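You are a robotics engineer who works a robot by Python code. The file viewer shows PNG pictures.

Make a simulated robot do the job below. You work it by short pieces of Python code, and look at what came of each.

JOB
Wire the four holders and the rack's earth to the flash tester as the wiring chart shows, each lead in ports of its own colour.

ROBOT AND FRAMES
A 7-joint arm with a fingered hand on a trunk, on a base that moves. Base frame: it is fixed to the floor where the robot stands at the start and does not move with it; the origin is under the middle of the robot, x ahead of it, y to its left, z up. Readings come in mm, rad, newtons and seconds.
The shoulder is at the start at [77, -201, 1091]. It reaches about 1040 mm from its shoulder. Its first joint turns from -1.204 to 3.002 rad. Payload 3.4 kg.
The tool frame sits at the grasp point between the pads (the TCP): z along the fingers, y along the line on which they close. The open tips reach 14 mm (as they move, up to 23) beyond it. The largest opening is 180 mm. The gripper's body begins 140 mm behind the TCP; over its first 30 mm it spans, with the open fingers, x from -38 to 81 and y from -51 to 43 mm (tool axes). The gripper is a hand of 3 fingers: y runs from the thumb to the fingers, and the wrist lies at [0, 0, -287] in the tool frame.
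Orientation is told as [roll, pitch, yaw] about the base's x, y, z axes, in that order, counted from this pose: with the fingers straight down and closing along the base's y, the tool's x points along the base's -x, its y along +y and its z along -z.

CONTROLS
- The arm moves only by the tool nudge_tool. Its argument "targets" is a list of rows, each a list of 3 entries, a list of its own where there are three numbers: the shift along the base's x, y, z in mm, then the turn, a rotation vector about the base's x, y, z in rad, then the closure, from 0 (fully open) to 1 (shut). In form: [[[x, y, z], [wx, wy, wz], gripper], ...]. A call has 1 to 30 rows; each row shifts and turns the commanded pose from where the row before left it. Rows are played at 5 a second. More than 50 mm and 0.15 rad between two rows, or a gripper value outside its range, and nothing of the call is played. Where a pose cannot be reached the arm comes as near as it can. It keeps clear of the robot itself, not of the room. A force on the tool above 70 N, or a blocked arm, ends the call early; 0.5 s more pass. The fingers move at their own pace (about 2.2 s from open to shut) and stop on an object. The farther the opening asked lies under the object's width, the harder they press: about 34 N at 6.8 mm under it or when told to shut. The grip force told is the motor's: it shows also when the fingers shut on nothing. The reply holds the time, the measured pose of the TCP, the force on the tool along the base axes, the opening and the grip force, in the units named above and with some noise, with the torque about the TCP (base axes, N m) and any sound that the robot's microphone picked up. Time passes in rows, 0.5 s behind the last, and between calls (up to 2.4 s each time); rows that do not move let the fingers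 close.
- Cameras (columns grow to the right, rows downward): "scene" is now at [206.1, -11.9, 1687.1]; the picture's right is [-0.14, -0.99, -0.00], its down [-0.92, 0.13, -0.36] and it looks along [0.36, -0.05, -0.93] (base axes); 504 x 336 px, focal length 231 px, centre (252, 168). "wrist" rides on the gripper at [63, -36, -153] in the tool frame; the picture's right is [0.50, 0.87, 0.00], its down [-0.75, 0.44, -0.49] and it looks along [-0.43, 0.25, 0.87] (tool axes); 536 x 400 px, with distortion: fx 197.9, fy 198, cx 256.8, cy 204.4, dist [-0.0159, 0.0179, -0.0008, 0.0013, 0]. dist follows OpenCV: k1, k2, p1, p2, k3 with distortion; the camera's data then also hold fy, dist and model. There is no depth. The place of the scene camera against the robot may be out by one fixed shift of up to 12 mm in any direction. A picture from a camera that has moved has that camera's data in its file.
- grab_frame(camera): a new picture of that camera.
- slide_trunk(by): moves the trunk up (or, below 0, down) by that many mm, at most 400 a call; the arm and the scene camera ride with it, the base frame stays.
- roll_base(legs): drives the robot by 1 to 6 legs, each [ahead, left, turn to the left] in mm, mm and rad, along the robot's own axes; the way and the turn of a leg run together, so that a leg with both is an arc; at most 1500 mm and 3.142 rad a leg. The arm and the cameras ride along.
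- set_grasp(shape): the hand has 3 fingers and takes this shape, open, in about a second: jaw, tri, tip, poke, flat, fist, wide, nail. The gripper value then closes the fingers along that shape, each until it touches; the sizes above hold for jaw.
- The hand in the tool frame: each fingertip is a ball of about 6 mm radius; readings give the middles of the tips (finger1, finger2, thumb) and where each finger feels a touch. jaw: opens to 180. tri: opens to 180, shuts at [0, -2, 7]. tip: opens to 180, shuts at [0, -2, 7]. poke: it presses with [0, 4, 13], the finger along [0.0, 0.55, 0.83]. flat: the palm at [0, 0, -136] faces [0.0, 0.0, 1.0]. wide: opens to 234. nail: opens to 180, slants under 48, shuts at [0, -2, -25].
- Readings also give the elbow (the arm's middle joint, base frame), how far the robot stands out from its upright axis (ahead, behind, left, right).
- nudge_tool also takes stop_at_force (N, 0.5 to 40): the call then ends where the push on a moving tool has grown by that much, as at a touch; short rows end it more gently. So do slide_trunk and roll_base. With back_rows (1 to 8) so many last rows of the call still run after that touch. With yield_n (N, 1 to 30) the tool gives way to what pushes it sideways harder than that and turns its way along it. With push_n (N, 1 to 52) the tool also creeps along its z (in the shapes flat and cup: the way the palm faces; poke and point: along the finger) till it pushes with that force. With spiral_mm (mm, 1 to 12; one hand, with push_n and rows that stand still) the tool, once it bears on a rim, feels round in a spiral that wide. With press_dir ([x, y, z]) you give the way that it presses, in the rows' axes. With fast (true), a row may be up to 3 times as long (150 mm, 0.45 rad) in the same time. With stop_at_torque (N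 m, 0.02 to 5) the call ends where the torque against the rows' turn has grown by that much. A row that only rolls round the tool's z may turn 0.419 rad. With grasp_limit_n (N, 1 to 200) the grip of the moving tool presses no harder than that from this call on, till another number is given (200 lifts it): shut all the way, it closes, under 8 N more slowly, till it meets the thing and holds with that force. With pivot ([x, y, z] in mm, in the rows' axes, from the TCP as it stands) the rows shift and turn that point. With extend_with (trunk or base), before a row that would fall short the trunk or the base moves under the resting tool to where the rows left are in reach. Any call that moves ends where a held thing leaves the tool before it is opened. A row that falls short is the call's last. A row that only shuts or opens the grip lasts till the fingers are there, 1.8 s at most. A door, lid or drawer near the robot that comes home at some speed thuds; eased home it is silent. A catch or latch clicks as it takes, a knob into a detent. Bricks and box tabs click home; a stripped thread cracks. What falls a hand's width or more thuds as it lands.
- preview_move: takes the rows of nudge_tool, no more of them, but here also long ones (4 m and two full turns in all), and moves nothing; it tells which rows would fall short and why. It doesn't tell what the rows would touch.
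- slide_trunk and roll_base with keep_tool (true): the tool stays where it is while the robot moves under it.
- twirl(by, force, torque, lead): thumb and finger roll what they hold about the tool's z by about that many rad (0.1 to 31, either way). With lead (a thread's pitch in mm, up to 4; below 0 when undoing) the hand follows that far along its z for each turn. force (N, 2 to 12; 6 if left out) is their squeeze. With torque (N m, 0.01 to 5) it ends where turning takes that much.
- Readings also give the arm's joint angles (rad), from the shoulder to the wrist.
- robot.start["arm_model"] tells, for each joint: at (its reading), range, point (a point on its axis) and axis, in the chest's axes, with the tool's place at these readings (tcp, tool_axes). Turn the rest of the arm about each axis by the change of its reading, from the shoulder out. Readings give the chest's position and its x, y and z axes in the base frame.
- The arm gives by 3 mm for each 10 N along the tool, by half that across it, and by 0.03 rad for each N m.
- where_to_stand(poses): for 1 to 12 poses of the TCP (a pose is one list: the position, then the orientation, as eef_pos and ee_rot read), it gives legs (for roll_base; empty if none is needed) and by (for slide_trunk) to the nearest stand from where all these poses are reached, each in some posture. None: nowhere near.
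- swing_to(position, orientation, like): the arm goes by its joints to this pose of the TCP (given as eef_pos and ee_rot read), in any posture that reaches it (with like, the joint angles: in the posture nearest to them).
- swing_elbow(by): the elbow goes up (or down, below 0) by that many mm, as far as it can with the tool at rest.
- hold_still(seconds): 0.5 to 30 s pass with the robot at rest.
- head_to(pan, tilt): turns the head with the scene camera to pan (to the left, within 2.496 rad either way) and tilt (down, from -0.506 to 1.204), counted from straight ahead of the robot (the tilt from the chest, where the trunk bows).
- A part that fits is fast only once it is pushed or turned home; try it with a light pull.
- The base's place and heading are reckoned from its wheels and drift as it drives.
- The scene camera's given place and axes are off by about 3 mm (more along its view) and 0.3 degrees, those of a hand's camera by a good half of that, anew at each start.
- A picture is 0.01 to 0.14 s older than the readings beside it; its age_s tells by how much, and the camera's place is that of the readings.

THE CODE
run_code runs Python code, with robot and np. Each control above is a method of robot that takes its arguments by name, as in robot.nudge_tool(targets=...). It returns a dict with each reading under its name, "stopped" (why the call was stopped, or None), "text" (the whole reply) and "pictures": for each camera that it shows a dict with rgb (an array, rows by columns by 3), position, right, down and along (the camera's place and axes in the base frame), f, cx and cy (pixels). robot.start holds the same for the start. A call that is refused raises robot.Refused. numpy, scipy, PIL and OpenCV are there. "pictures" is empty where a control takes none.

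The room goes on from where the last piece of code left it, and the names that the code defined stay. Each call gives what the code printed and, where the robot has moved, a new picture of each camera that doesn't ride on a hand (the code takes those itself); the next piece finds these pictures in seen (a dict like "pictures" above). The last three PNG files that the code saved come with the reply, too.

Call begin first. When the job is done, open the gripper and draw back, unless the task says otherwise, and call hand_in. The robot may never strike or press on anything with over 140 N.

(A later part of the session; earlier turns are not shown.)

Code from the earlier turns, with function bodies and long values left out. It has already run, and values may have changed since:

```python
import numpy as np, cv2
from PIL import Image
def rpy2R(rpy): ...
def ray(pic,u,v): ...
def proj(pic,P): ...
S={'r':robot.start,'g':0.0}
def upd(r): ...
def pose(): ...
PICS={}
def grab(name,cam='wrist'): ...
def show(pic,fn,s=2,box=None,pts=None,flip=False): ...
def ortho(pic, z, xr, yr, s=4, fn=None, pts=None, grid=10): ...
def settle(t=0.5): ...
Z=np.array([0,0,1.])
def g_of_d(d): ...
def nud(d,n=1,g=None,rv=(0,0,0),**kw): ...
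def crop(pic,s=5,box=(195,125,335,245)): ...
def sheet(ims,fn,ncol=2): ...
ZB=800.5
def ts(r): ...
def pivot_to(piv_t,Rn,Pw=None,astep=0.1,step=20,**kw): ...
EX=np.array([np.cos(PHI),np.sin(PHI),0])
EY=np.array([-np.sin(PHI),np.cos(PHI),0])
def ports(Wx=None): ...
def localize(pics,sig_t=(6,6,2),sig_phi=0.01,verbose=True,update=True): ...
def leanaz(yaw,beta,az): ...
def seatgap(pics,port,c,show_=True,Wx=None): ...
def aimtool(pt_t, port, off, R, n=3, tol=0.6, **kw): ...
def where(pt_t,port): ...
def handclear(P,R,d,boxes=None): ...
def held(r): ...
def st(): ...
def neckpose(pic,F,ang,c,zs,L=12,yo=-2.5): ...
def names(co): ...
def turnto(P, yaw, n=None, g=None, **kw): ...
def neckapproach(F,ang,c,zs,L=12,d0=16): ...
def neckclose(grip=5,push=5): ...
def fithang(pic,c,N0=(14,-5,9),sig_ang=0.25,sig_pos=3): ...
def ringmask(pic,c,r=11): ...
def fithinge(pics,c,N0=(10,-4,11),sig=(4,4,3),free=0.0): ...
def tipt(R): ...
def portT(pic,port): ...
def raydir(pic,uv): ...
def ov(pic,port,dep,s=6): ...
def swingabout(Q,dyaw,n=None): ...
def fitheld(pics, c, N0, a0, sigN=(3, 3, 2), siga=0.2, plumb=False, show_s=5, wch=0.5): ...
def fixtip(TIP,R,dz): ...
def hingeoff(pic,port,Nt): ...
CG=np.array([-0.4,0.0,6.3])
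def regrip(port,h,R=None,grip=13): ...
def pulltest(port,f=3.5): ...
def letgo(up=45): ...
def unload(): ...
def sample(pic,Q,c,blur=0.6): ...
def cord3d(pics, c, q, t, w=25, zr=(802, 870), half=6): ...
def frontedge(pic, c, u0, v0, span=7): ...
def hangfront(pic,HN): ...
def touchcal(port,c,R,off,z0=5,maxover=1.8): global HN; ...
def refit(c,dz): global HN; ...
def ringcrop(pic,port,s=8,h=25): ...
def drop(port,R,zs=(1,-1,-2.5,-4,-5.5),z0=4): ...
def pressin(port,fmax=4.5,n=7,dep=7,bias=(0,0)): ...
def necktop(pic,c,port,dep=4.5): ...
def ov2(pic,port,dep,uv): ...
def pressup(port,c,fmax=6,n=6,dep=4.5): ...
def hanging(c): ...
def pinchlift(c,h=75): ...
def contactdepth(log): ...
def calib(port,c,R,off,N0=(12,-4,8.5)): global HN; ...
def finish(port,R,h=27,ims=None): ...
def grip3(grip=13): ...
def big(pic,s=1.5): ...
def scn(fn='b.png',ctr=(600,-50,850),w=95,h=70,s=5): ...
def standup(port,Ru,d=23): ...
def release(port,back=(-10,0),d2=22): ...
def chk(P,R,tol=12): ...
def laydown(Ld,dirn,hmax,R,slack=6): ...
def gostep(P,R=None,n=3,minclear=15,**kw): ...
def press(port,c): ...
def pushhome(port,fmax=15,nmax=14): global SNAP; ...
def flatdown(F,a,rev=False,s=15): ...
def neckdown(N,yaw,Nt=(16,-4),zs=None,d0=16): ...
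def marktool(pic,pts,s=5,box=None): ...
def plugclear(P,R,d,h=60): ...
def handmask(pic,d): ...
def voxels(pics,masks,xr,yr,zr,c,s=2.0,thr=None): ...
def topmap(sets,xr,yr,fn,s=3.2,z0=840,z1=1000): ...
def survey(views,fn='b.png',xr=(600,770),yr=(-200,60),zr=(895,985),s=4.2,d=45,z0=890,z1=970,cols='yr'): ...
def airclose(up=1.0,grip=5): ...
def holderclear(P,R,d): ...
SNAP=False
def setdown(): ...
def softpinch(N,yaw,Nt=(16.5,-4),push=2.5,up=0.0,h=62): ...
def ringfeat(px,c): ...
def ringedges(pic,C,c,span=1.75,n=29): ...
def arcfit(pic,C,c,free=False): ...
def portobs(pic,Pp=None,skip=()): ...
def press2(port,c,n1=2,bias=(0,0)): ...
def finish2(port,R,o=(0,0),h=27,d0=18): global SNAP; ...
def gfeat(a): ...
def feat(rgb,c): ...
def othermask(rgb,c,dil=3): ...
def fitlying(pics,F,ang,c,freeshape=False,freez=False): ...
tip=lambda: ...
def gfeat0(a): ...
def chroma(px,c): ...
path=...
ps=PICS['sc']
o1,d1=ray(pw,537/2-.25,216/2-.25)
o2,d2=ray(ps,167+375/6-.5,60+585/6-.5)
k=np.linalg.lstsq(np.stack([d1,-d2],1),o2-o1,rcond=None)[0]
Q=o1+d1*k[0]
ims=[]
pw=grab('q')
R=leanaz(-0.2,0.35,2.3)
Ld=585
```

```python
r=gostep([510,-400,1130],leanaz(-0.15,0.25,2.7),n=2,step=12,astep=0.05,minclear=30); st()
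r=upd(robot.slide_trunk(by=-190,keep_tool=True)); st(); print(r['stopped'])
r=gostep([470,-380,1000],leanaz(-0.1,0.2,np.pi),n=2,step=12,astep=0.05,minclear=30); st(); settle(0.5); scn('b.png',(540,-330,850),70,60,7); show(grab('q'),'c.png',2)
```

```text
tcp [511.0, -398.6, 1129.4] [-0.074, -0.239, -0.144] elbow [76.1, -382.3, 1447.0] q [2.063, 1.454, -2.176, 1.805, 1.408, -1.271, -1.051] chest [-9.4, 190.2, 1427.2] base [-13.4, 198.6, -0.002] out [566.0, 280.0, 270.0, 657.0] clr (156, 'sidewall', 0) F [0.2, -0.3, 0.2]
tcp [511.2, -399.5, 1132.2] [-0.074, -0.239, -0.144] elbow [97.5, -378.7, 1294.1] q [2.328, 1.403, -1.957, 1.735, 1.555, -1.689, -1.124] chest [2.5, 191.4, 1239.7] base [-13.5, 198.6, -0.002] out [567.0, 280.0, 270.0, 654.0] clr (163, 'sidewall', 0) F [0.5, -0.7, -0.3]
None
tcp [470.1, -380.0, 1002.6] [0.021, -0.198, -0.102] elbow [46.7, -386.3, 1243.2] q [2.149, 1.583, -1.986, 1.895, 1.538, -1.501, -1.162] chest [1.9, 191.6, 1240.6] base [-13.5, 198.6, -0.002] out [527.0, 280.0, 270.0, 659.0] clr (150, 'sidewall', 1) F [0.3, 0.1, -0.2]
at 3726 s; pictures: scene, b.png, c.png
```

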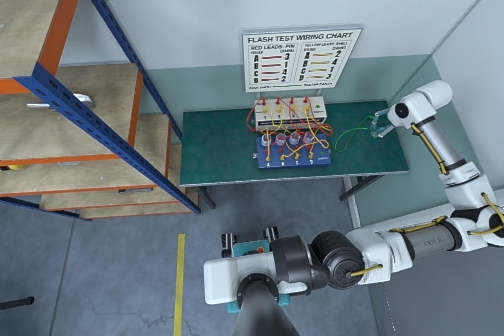

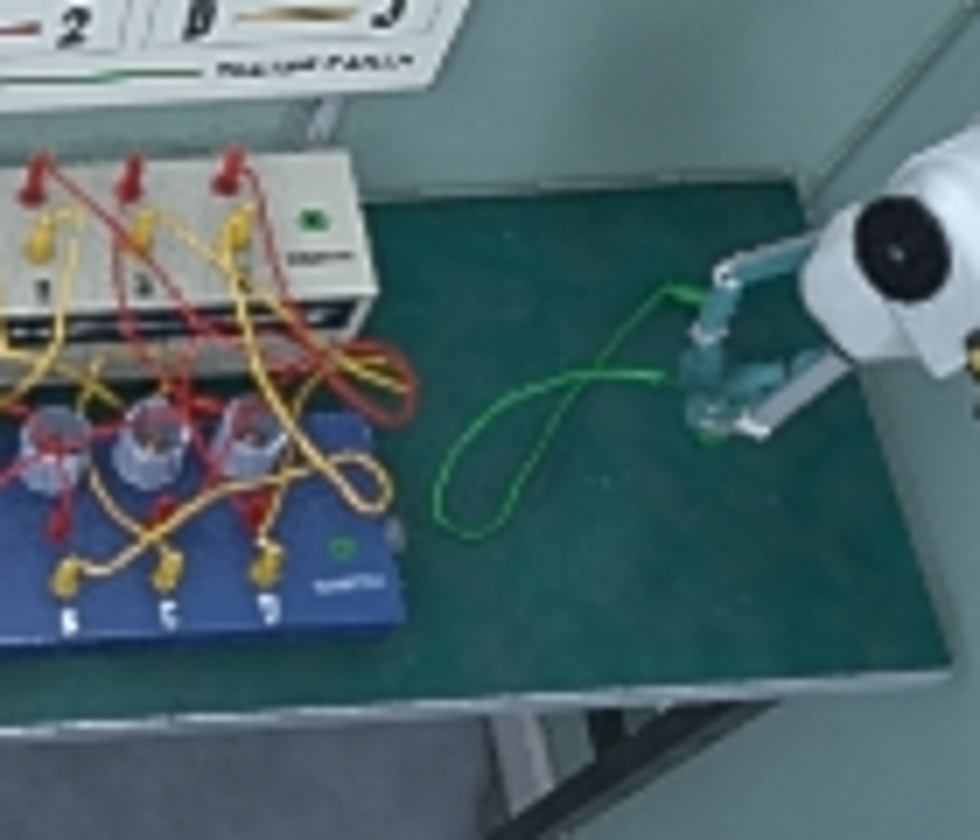

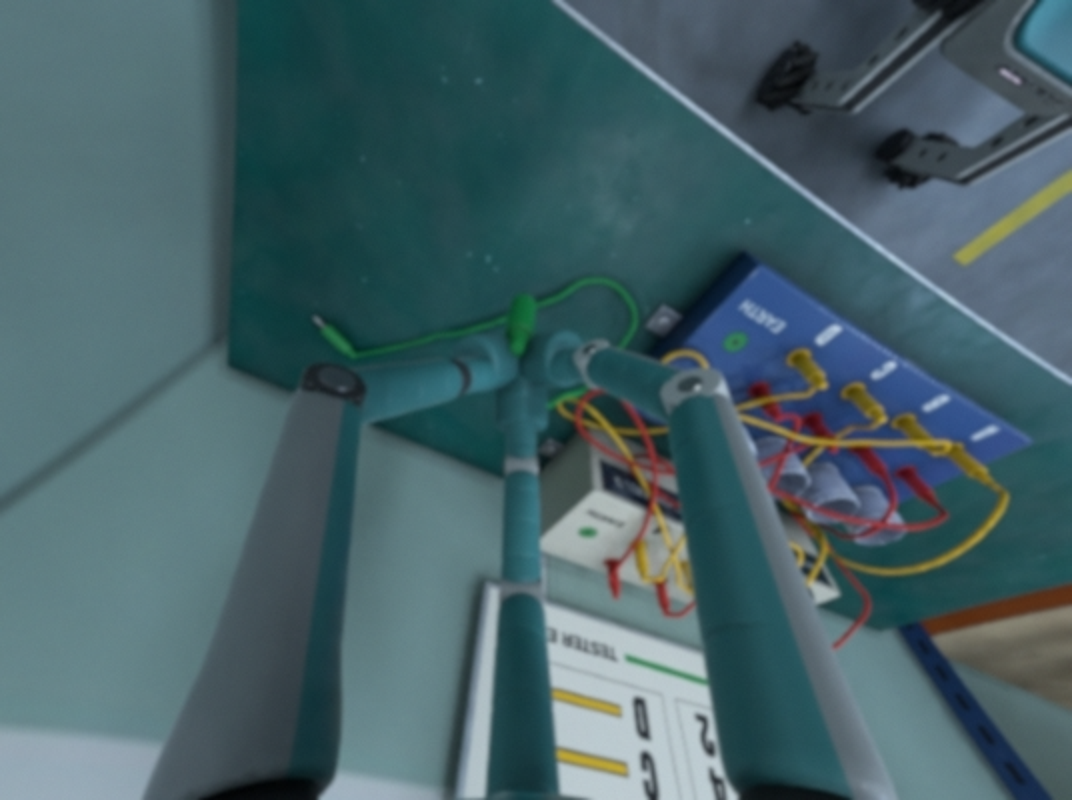

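```python
port='Rg'; c='g'; T=ports()[port]; Rl=leanaz(-0.1,0.35,-2.7); HN=np.array([11,-5,6.]); off=-EY*24+EX*0
for P_ in (T+Z*36-Rl@HN,T+Z*54+off-Rl@HN): print(handclear(P_,Rl,7),plugclear(P_,Rl,7,h=45))
r=gostep([440,-290,960],leanaz(-0.1,0.3,-2.8),n=2,step=10,astep=0.05,stop_at_force=2.5)
r=gostep(T+off+Z*85-Rl@HN,Rl,n=2,step=10,astep=0.05,stop_at_force=2.5); settle(1); localize([grab('q')],sig_t=(6,6,0.3)); T=ports()[port]; st(); show(grab('w'),'c.png',2); scn('b.png',(520,-300,850),70,60,7)
```

```text
(29.4, 'rackbody') (30.0, 'Dy')
(47.4, 'rackbody') (57.4, 'Dy')
ports [['Rg']] shift [-0.779 -2.446 -0.003  0.001] rms px 0.0
tcp [471.3, -212.6, 932.0] [0.183, -0.302, -0.121] elbow [37.9, -387.9, 1226.0] q [2.04, 1.602, -2.108, 2.255, 1.403, -1.155, -0.801] chest [2.9, 192.8, 1236.6] base [-13.5, 198.6, -0.002] out [519.0, 280.0, 270.0, 667.0] clr (150, 'sidewall', 0) F [-0.7, -0.1, -0.4]
at 3737 s; pictures: scene, c.png, b.png
```

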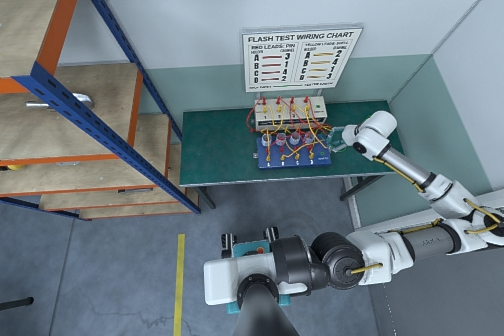

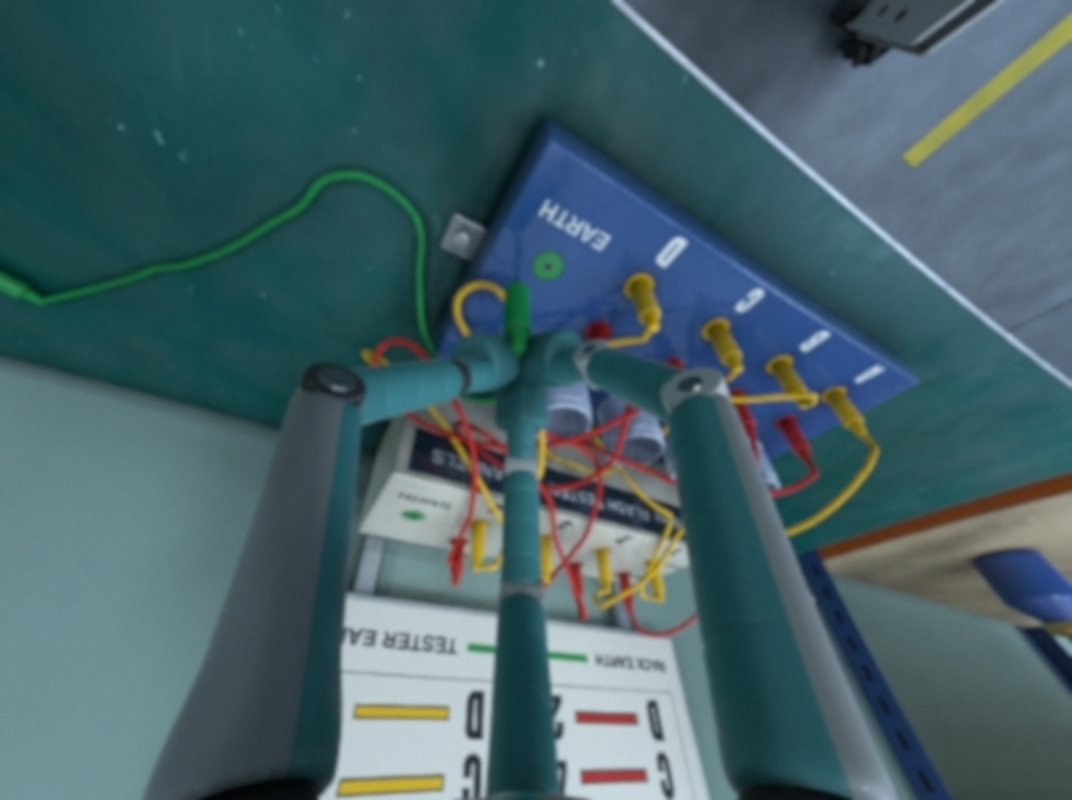

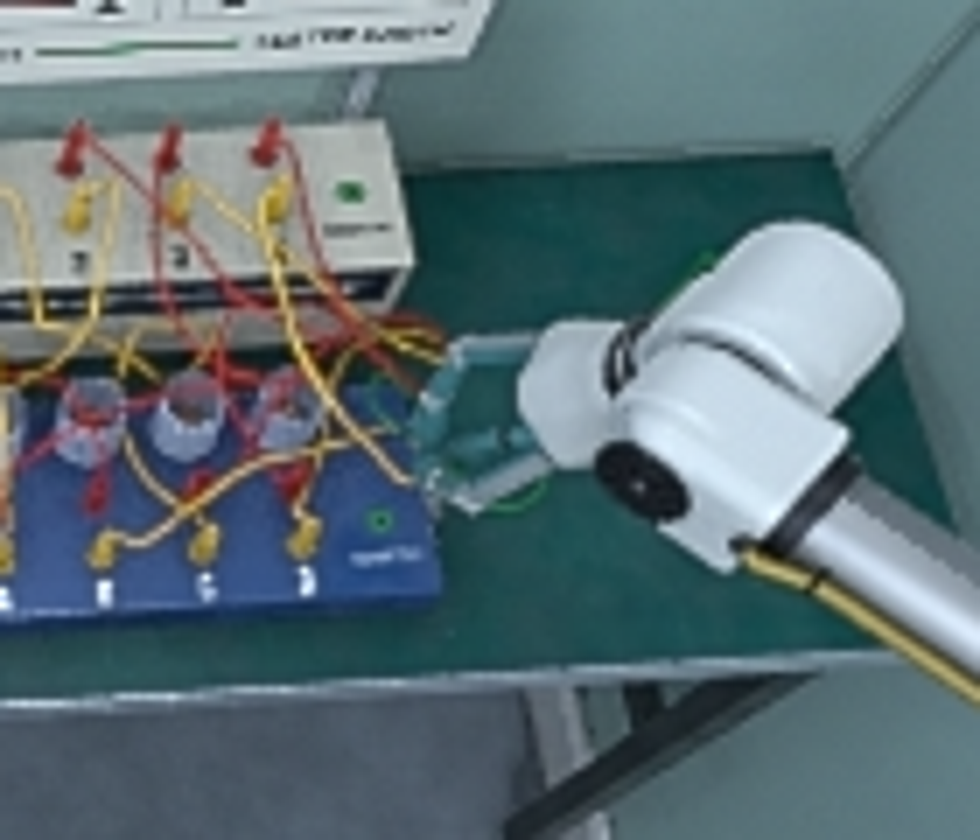

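```python
off=-EY*23-EX*8
x,e,ims0=fithinge([grab('q')],c,N0=HN,sig=(6,6,3)); print(x,e)
HN=x[:3].copy()
ARC={port}; ims=calib(port,c,Rl,off,N0=tuple(HN)); sheet([cv2.resize(i,(400,400)) for i in ims0+ims],'a.png',4); localize([grab('q')],sig_t=(6,6,0.3)); st()
```

```text
[10.97  -6.193  4.862  0.    -0.   ] 0.924363355039988
hinge [11.3 -6.   4.9] 0.78
model 258.4 140.8 seen [258.6 140.6]
[ 2.02 -0.02 -0.1   0.3 ]
[ 0.77 -0.   -0.2   0.3 ]
[-1.07  0.02 -0.1  -0.1 ]
[-1.7   0.04 -0.   -0.2 ]
[-2.42 -0.05 -0.1  -0.3 ]
[-3.71  0.05 -0.2  -0.9 ]
[-4.58 -0.14 -0.2   0.9 ]
[-4.97  0.07 -0.1  -0.1 ]
[-6.02 -0.03  0.7   0.5 ]
[-7.59 -0.58  1.2   0.4 ]
contact at -5.05
hinge [12.2 -6.6 -0.6] -> [12.3 -6.1 -0.6] 0.72
ports [['Rg']] shift [ 0.025  1.538  0.001 -0.001] rms px 0.0
tcp [465.2, -215.7, 900.3] [0.183, -0.302, -0.121] elbow [31.9, -387.6, 1227.3] q [1.967, 1.614, -2.129, 2.257, 1.337, -1.082, -0.794] chest [2.0, 192.9, 1236.6] base [-13.5, 198.6, -0.002] out [512.0, 280.0, 270.0, 667.0] clr (150, 'sidewall', 1) F [0.2, 0.4, -0.5]
at 3756 s; pictures: scene, a.png
```

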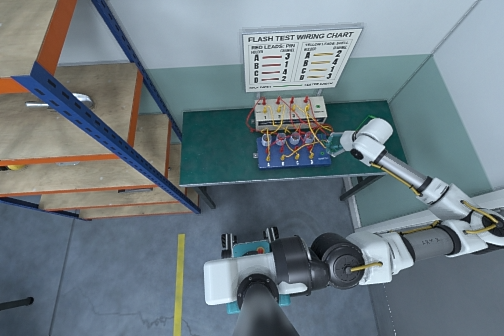

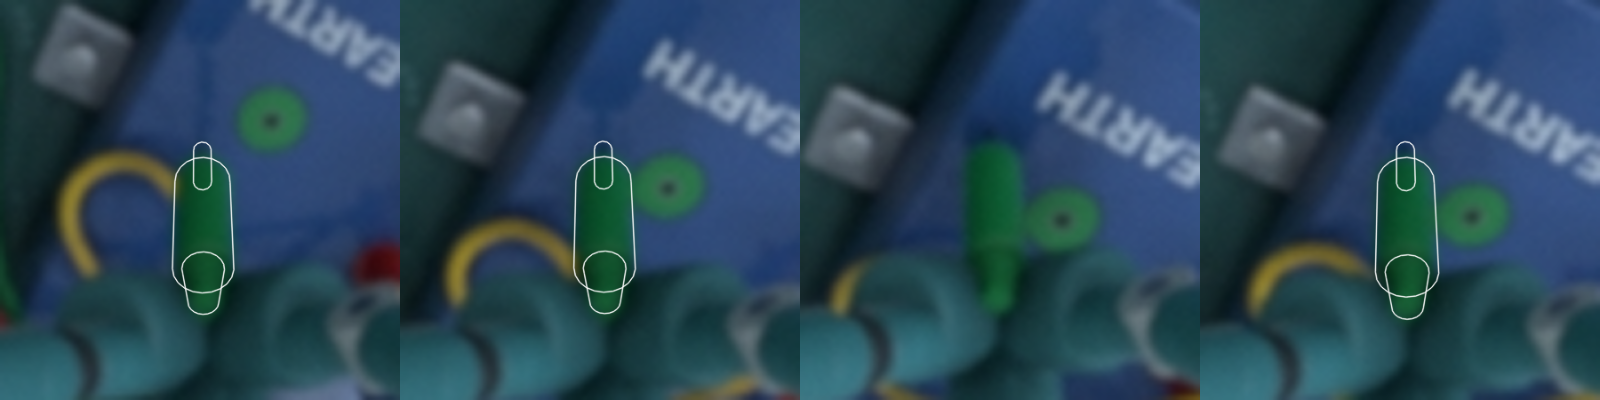

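```python
tip=lambda: HN+pose()[1].T@(-Z*54)
d,pic=aimtool(tip(),port,Z*7,Rl,n=1,tol=1); d,pic=aimtool(tip(),port,Z*4,Rl,n=3,tol=0.5); settle(1.0); d,pic=where(tip(),port); print(d,[(o[0],o[2].round(1)) for o in portobs(pic)]); Image.fromarray(cv2.resize(ov(pic,port,-4),(600,600))).save('c.png')
x,e,ims0=fithinge([pic],c,N0=HN,sig=(6,6,0.02)); print(x,e)
```

```text
[-0.199  0.165  4.335] [('Rg', array([-0.5, -0.3,  0. ]))]
[11.88  -5.707 -0.586  0.    -0.   ] 0.7262150745259927
at 3759 s; pictures: scene, c.png
```

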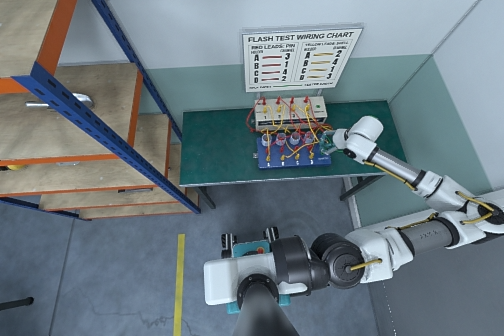

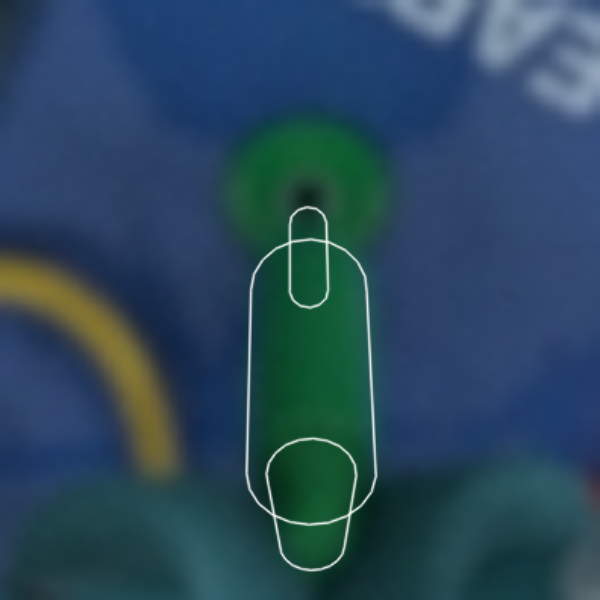

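```python
HN=(HN+x[:3])/2
r,d,pic,im2=drop(port,Rl); sheet([cv2.resize(i,(300,300)) for i in im2],'b.png',3); Image.fromarray(cv2.resize(ov(pic,port,3.5),(600,600))).save('a.png'); st(); print(necktop(pic,c,port,3.5))
```

```text
[ 0.44 -0.18  3.56]
[ 0.81 -0.11  0.78] [0.2, -0.3, -0.8]
[ 0.59 -1.19 -0.5 ] [0.0, -0.5, -0.2]
[ 0.61  0.4  -3.46] [0.2, -0.3, 0.9]
[-0.62 -0.69 -3.3 ] [0.0, -0.5, 0.6]
[-0.29  0.26 -5.43] [-0.2, 0.0, 1.0]
tcp [477.4, -190.9, 888.7] [0.183, -0.302, -0.121] elbow [59.1, -384.8, 1233.3] q [1.913, 1.539, -2.135, 2.257, 1.288, -1.031, -0.703] chest [1.9, 193.1, 1236.6] base [-13.5, 198.6, -0.002] out [525.0, 280.0, 270.0, 665.0] clr (129, 'rack', 4) F [-0.2, 0.0, 1.0]
(array([-0.44 ,  0.482]), (np.float64(259.4451903599016), np.float64(176.6550274966262)))
at 3768 s; pictures: scene, b.png, a.png
```

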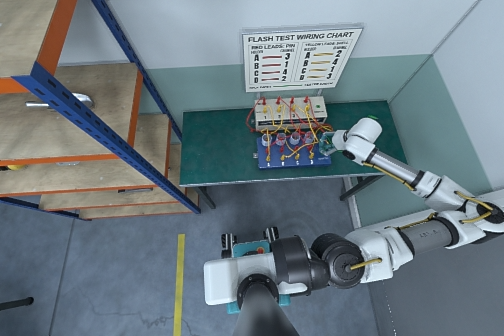

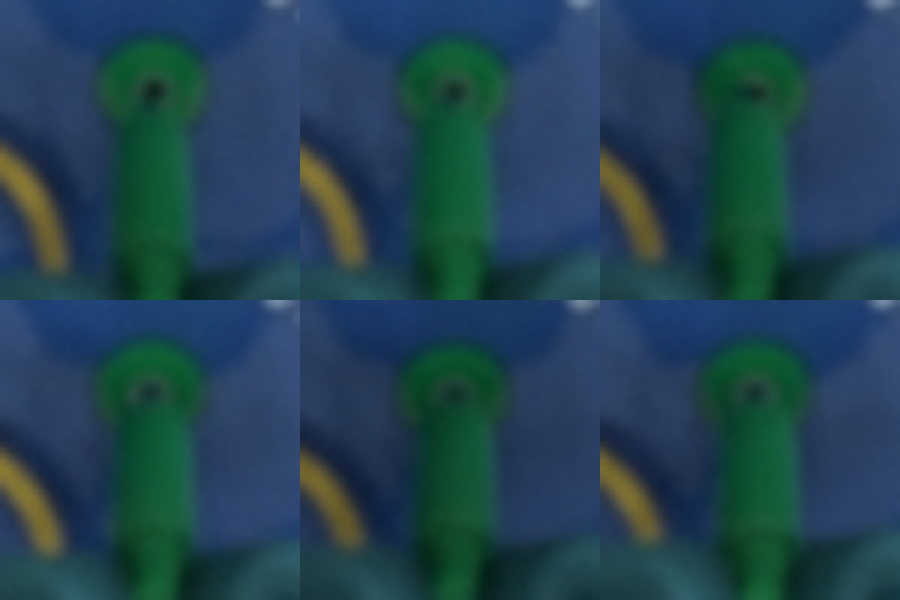

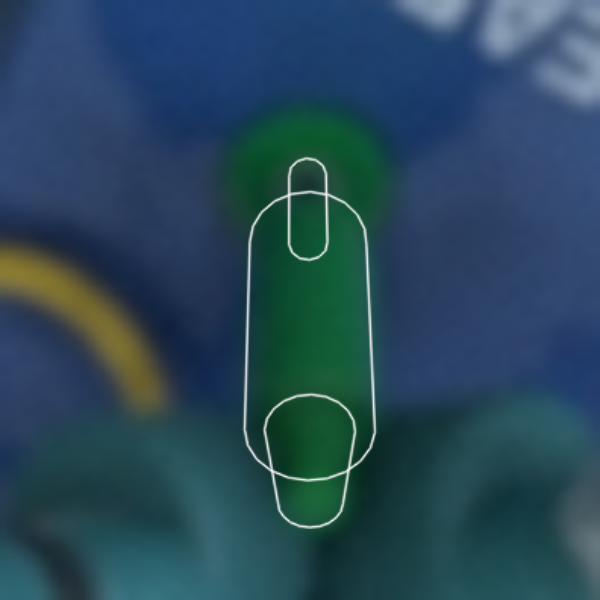

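```python
r,pic,im2=pressup(port,c,n=7,dep=4.5,fmax=4); sheet([cv2.resize(i,(300,300)) for i in im2],'a.png',4); st()
```

```text
0 off [0.5 1. ] h 52.7 [-0.2, 0.0, 1.0] None
1 off [0.8 0.4] h 52.2 [0.5, 0.0, 1.6] None
2 off [2.1 0.2] h 48.5 [0.0, -0.5, 1.5] None
3 off [-0.4  0.7] h 47.6 [0.0, 0.0, 2.7] None
4 off [-1. -1.] h 46.0 [-0.1, 0.2, 4.8] None
tcp [475.6, -192.1, 881.7] [0.183, -0.303, -0.12] elbow [61.7, -384.7, 1228.5] q [1.897, 1.543, -2.14, 2.253, 1.272, -1.014, -0.705] chest [1.5, 193.5, 1236.7] base [-13.5, 198.6, -0.002] out [522.0, 280.0, 270.0, 664.0] clr (126, 'rack', 4) F [-0.1, 0.2, 4.8]
at 3774 s; pictures: scene, a.png
```

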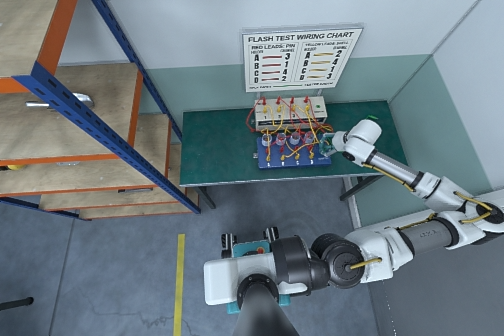

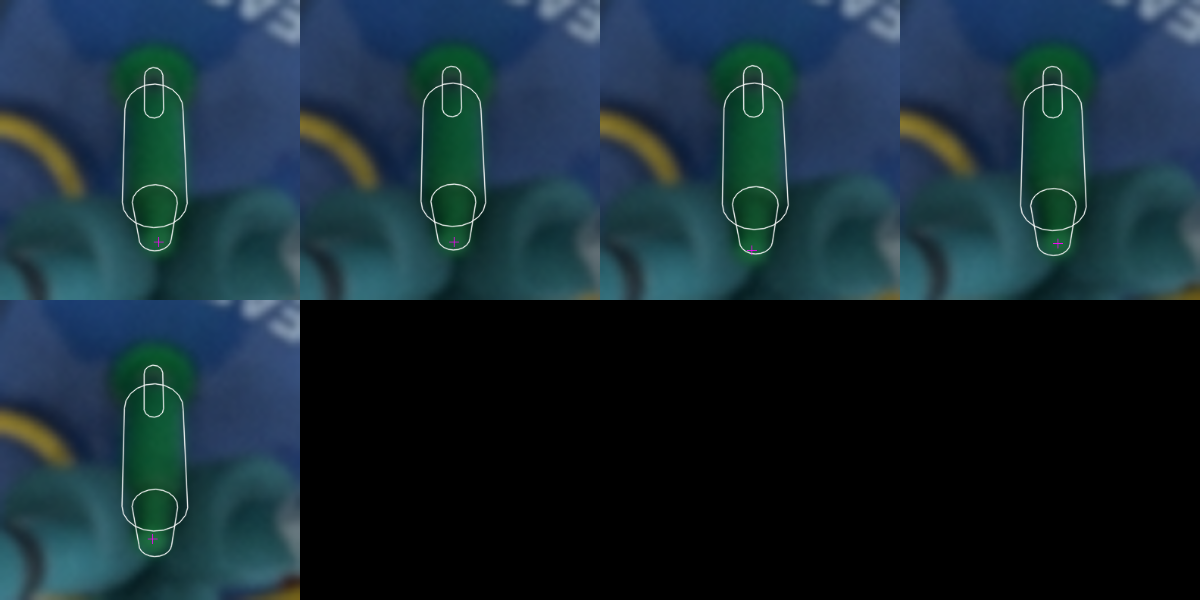

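```python
r,pic,im3=pressup(port,c,n=3,dep=6,fmax=5.5)
Ru=leanaz(-0.15,0.05,np.pi); print(plugclear(T+Z*17-Ru@CG,Ru,17,h=48),handclear(T+Z*17-Ru@CG,Ru,17))
pic,im2=standup(port,Ru,d=17); sheet([cv2.resize(i,(450,450)) for i in im3[-1:]+im2],'a.png',3); st(); show(pic,'b.png',2); localize([pic],sig_t=(3,3,0.3)); print(necktop(pic,c,port,6)[0])
```

```text
0 off [ 0.6 -0.2] h 46.0 [-0.1, 0.2, 4.8] None
1 off [-1.5 -1.4] h 42.9 [0.6, -0.2, 3.6] None
2 off [-0.3  1.8] h 42.0 [0.5, -0.8, 6.1] None
(26.1, 'Dy') (6.6, 'rackbody')
[-0.2, -0.3, 0.8] None
tcp [464.8, -195.2, 888.6] [0.007, -0.049, -0.152] elbow [132.6, -370.7, 1256.9] q [1.916, 1.332, -2.091, 2.147, 1.466, -1.312, -0.611] chest [2.4, 192.9, 1236.7] base [-13.4, 198.6, -0.002] out [540.0, 280.0, 270.0, 653.0] clr (119, 'rack', 4) F [-0.2, -0.3, 0.8]
ports [[]] shift [0. 0. 0. 0.] rms px None
[1.604 1.746]
at 3781 s; pictures: scene, a.png, b.png
```

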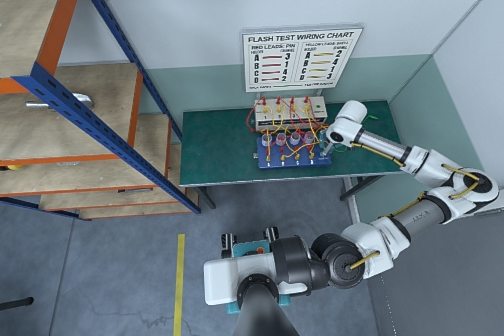

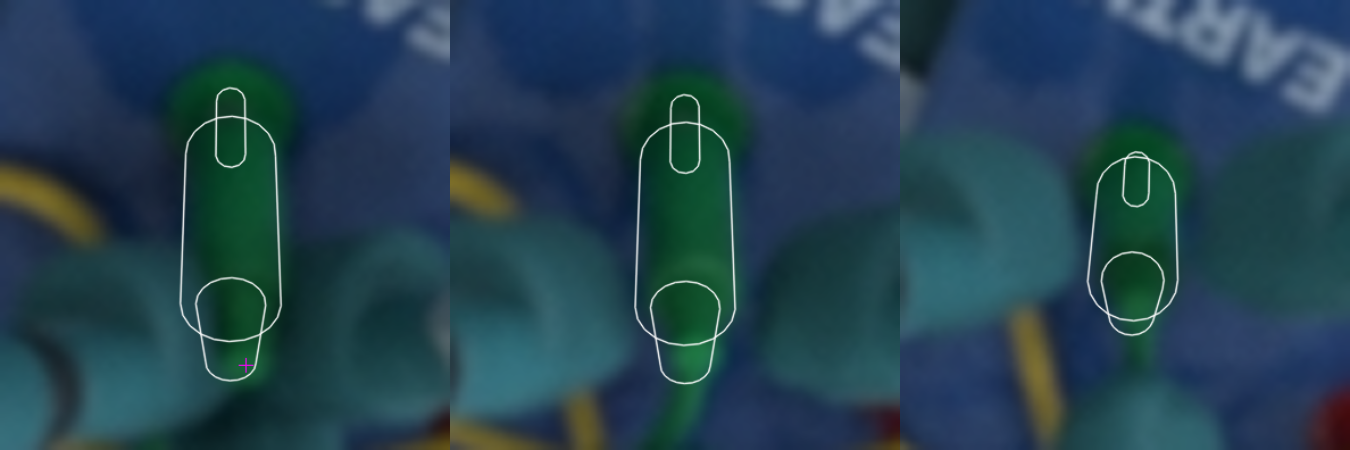

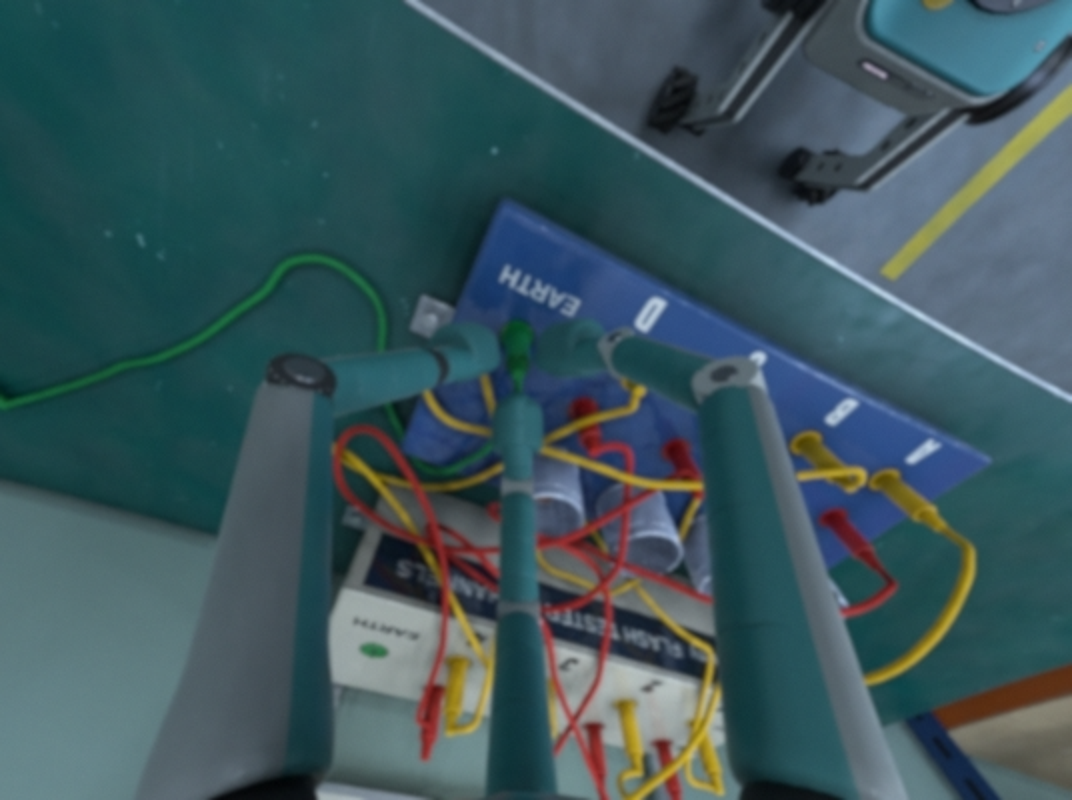

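```python
r=nud([0,0,20],4,stop_at_force=2.5); Ru=leanaz(-0.8,0.05,np.pi); print(plugclear(T+Z*17-Ru@CG,Ru,17,h=48))
T=ports()[port]; r=pivot_to(CG,Ru,T+Z*66,astep=0.08,step=3,stop_at_force=3); d,pic=aimtool(CG,port,Z*50,Ru,n=2); settle(0.5); pic=grab('q'); Image.fromarray(cv2.resize(ov(pic,port,7),(600,600))).save('a.png'); show(pic,'b.png',2); st(); print([(o[0],o[2].round(1)) for o in portobs(pic)])
```

```text
(3.9, 'Dy')
tcp [466.6, -195.5, 892.4] [0.032, -0.035, -0.799] elbow [140.4, -365.8, 1262.6] q [1.878, 1.326, -2.054, 2.14, 1.464, -1.321, 0.038] chest [1.6, 193.5, 1242.8] base [-13.5, 198.6, -0.002] out [543.0, 280.0, 270.0, 652.0] clr (123, 'rack', 4) F [-0.3, 0.0, 0.3]
[('Tg', array([0.8, 0.5, 0. ]))]
at 3788 s; pictures: scene, a.png, b.png
```

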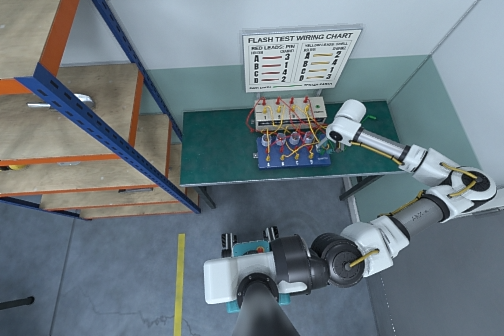

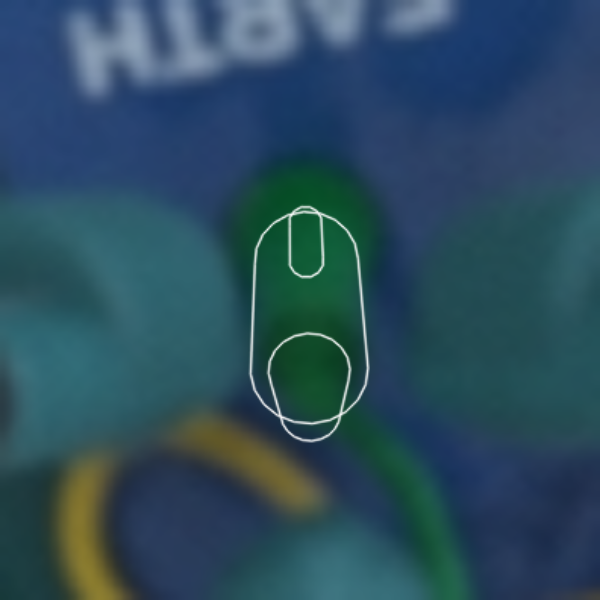

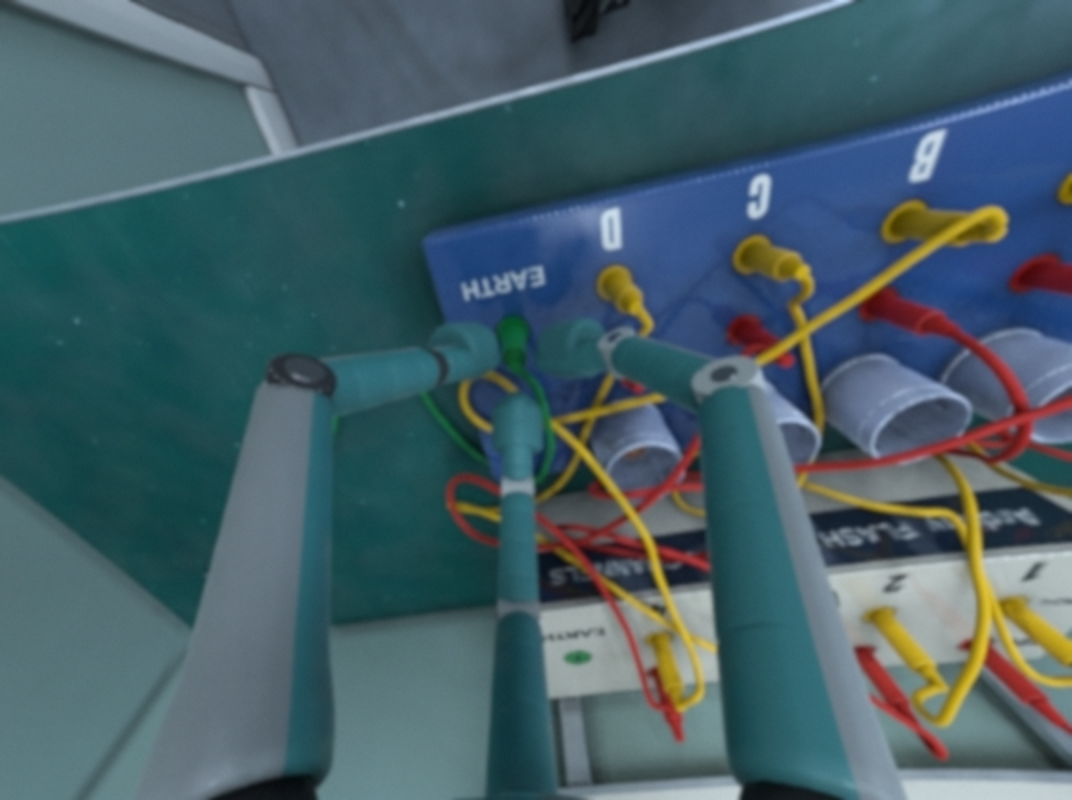

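```python
Ru=leanaz(-0.7,0.05,np.pi); print(plugclear(T+Z*17-Ru@CG,Ru,17,h=48)); r=pivot_to(CG,Ru,pose()[0]+pose()[1]@CG,astep=0.05,step=3,stop_at_force=3)
ok,ims=finish2(port,Ru,o=(0,0)); print(ok,SNAP); sheet([cv2.resize(i,(400,400)) for i in ims],'a.png',3)
if ok and SNAP:
    r=release(port,back=(-8,0),d2=18); pic=grab('w'); show(pic,'b.png',2); sheet(seatgap([pic],port,c),'c.png',2)
st()
```

```text
(4.4, 'Dy')
[-0.8  0.8  1. ] [0.1, -0.4, -0.1]
F [0.4, -0.8, -0.2] w 9.5 gf 12.8 tips [[8, 5, 7], [-9, 6, 7], [-1, -8, 7]] touch [[5.2, 2.7, 5.5], [-6.4, 3.6, 7.3], [0.7, -5.0, 5.4]] 
start [-0.6  1.4 27.6] [-0.9, -0.1, -0.3]
26.5/5.2 26.1/8.1 25.5/9.5 21.5/8.3* 20.3/8.5 20.3/12.5 19.4/18.1 snap True side [-1.1, -0.5] [0.7 0.9]
True True
[0.5, -0.9, -0.4] 
[0.5, -0.2, 0.0] 
[0.1, 0.3, 0.0] 
tcp [452.7, -195.7, 945.6] [0.035, -0.036, -0.704] elbow [116.3, -374.2, 1266.0] q [1.911, 1.384, -1.941, 2.192, 1.536, -1.445, -0.07] chest [1.4, 192.1, 1246.5] base [-13.5, 198.6, -0.002] out [531.0, 280.0, 270.0, 656.0] clr (167, 'sidewall', 0) F [0.1, 0.3, 0.0]
at 3816 s; pictures: scene, a.png, b.png, c.png
```

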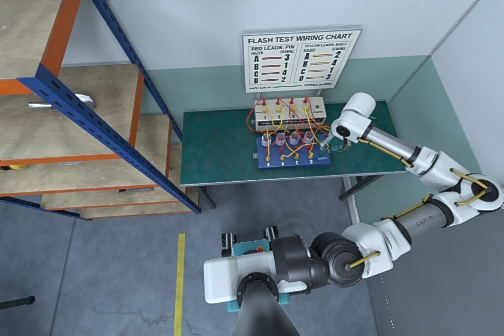

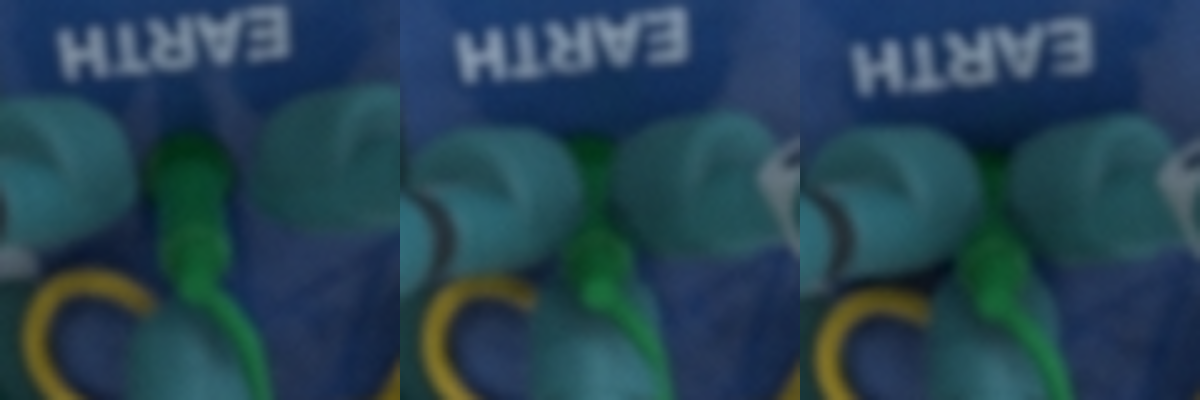

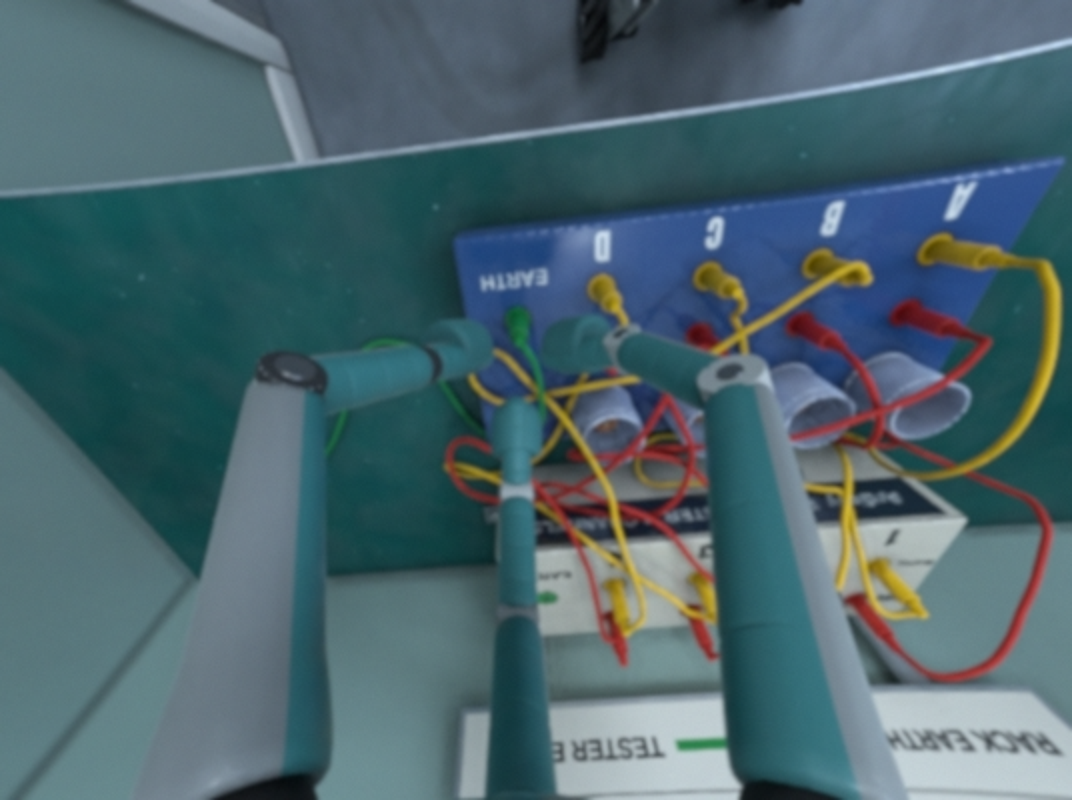

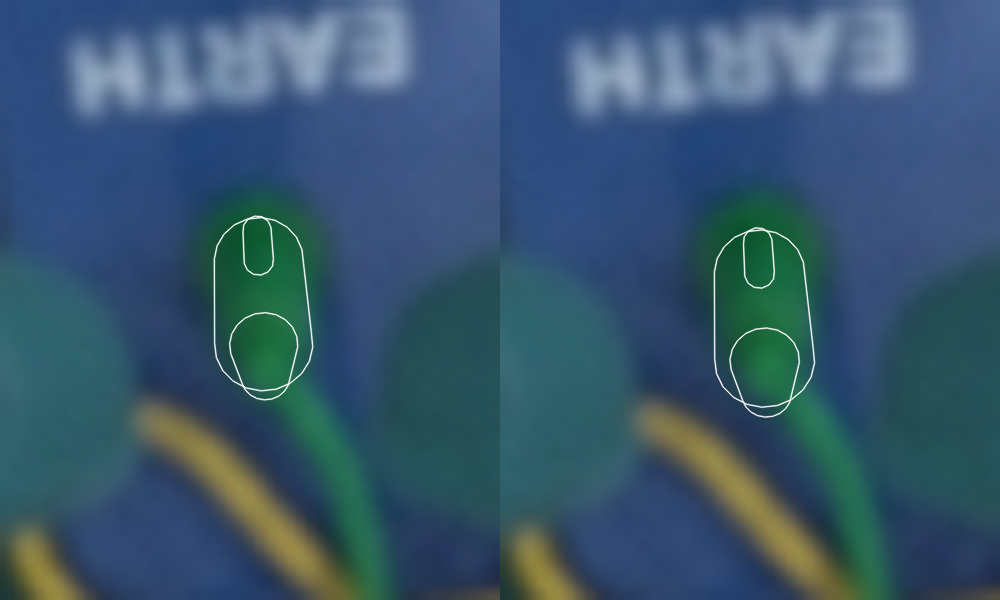

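```python
ARC=set()
r=gostep([480,-280,1000],rpy2R([0,0,-0.3]),n=1,step=25,g=g_of_d(40)); settle(0.5); pa=grab('v'); scn('c.png',(580,-400,820),60,50,8)
r=gostep([560,-400,930],leanaz(0.4,0.15,2.4),n=2,step=20,minclear=30); settle(0.5); pb=grab('v'); st(); show(pb,'b.png',2); ortho(pb,ZB+6,(520,720),(-580,-380),s=4.5,fn='a.png')
```

```text
tcp [561.4, -400.3, 928.1] [-0.143, -0.064, 0.405] elbow [158.4, -361.4, 1255.9] q [1.796, 1.276, -1.892, 1.559, 1.485, -1.347, -1.679] chest [3.4, 192.0, 1240.4] base [-13.4, 198.6, -0.002] out [620.0, 280.0, 270.0, 669.0] clr (165, 'chart', 3) F [0.6, 0.1, -0.5]
at 3821 s; pictures: scene, c.png, b.png, a.png
```

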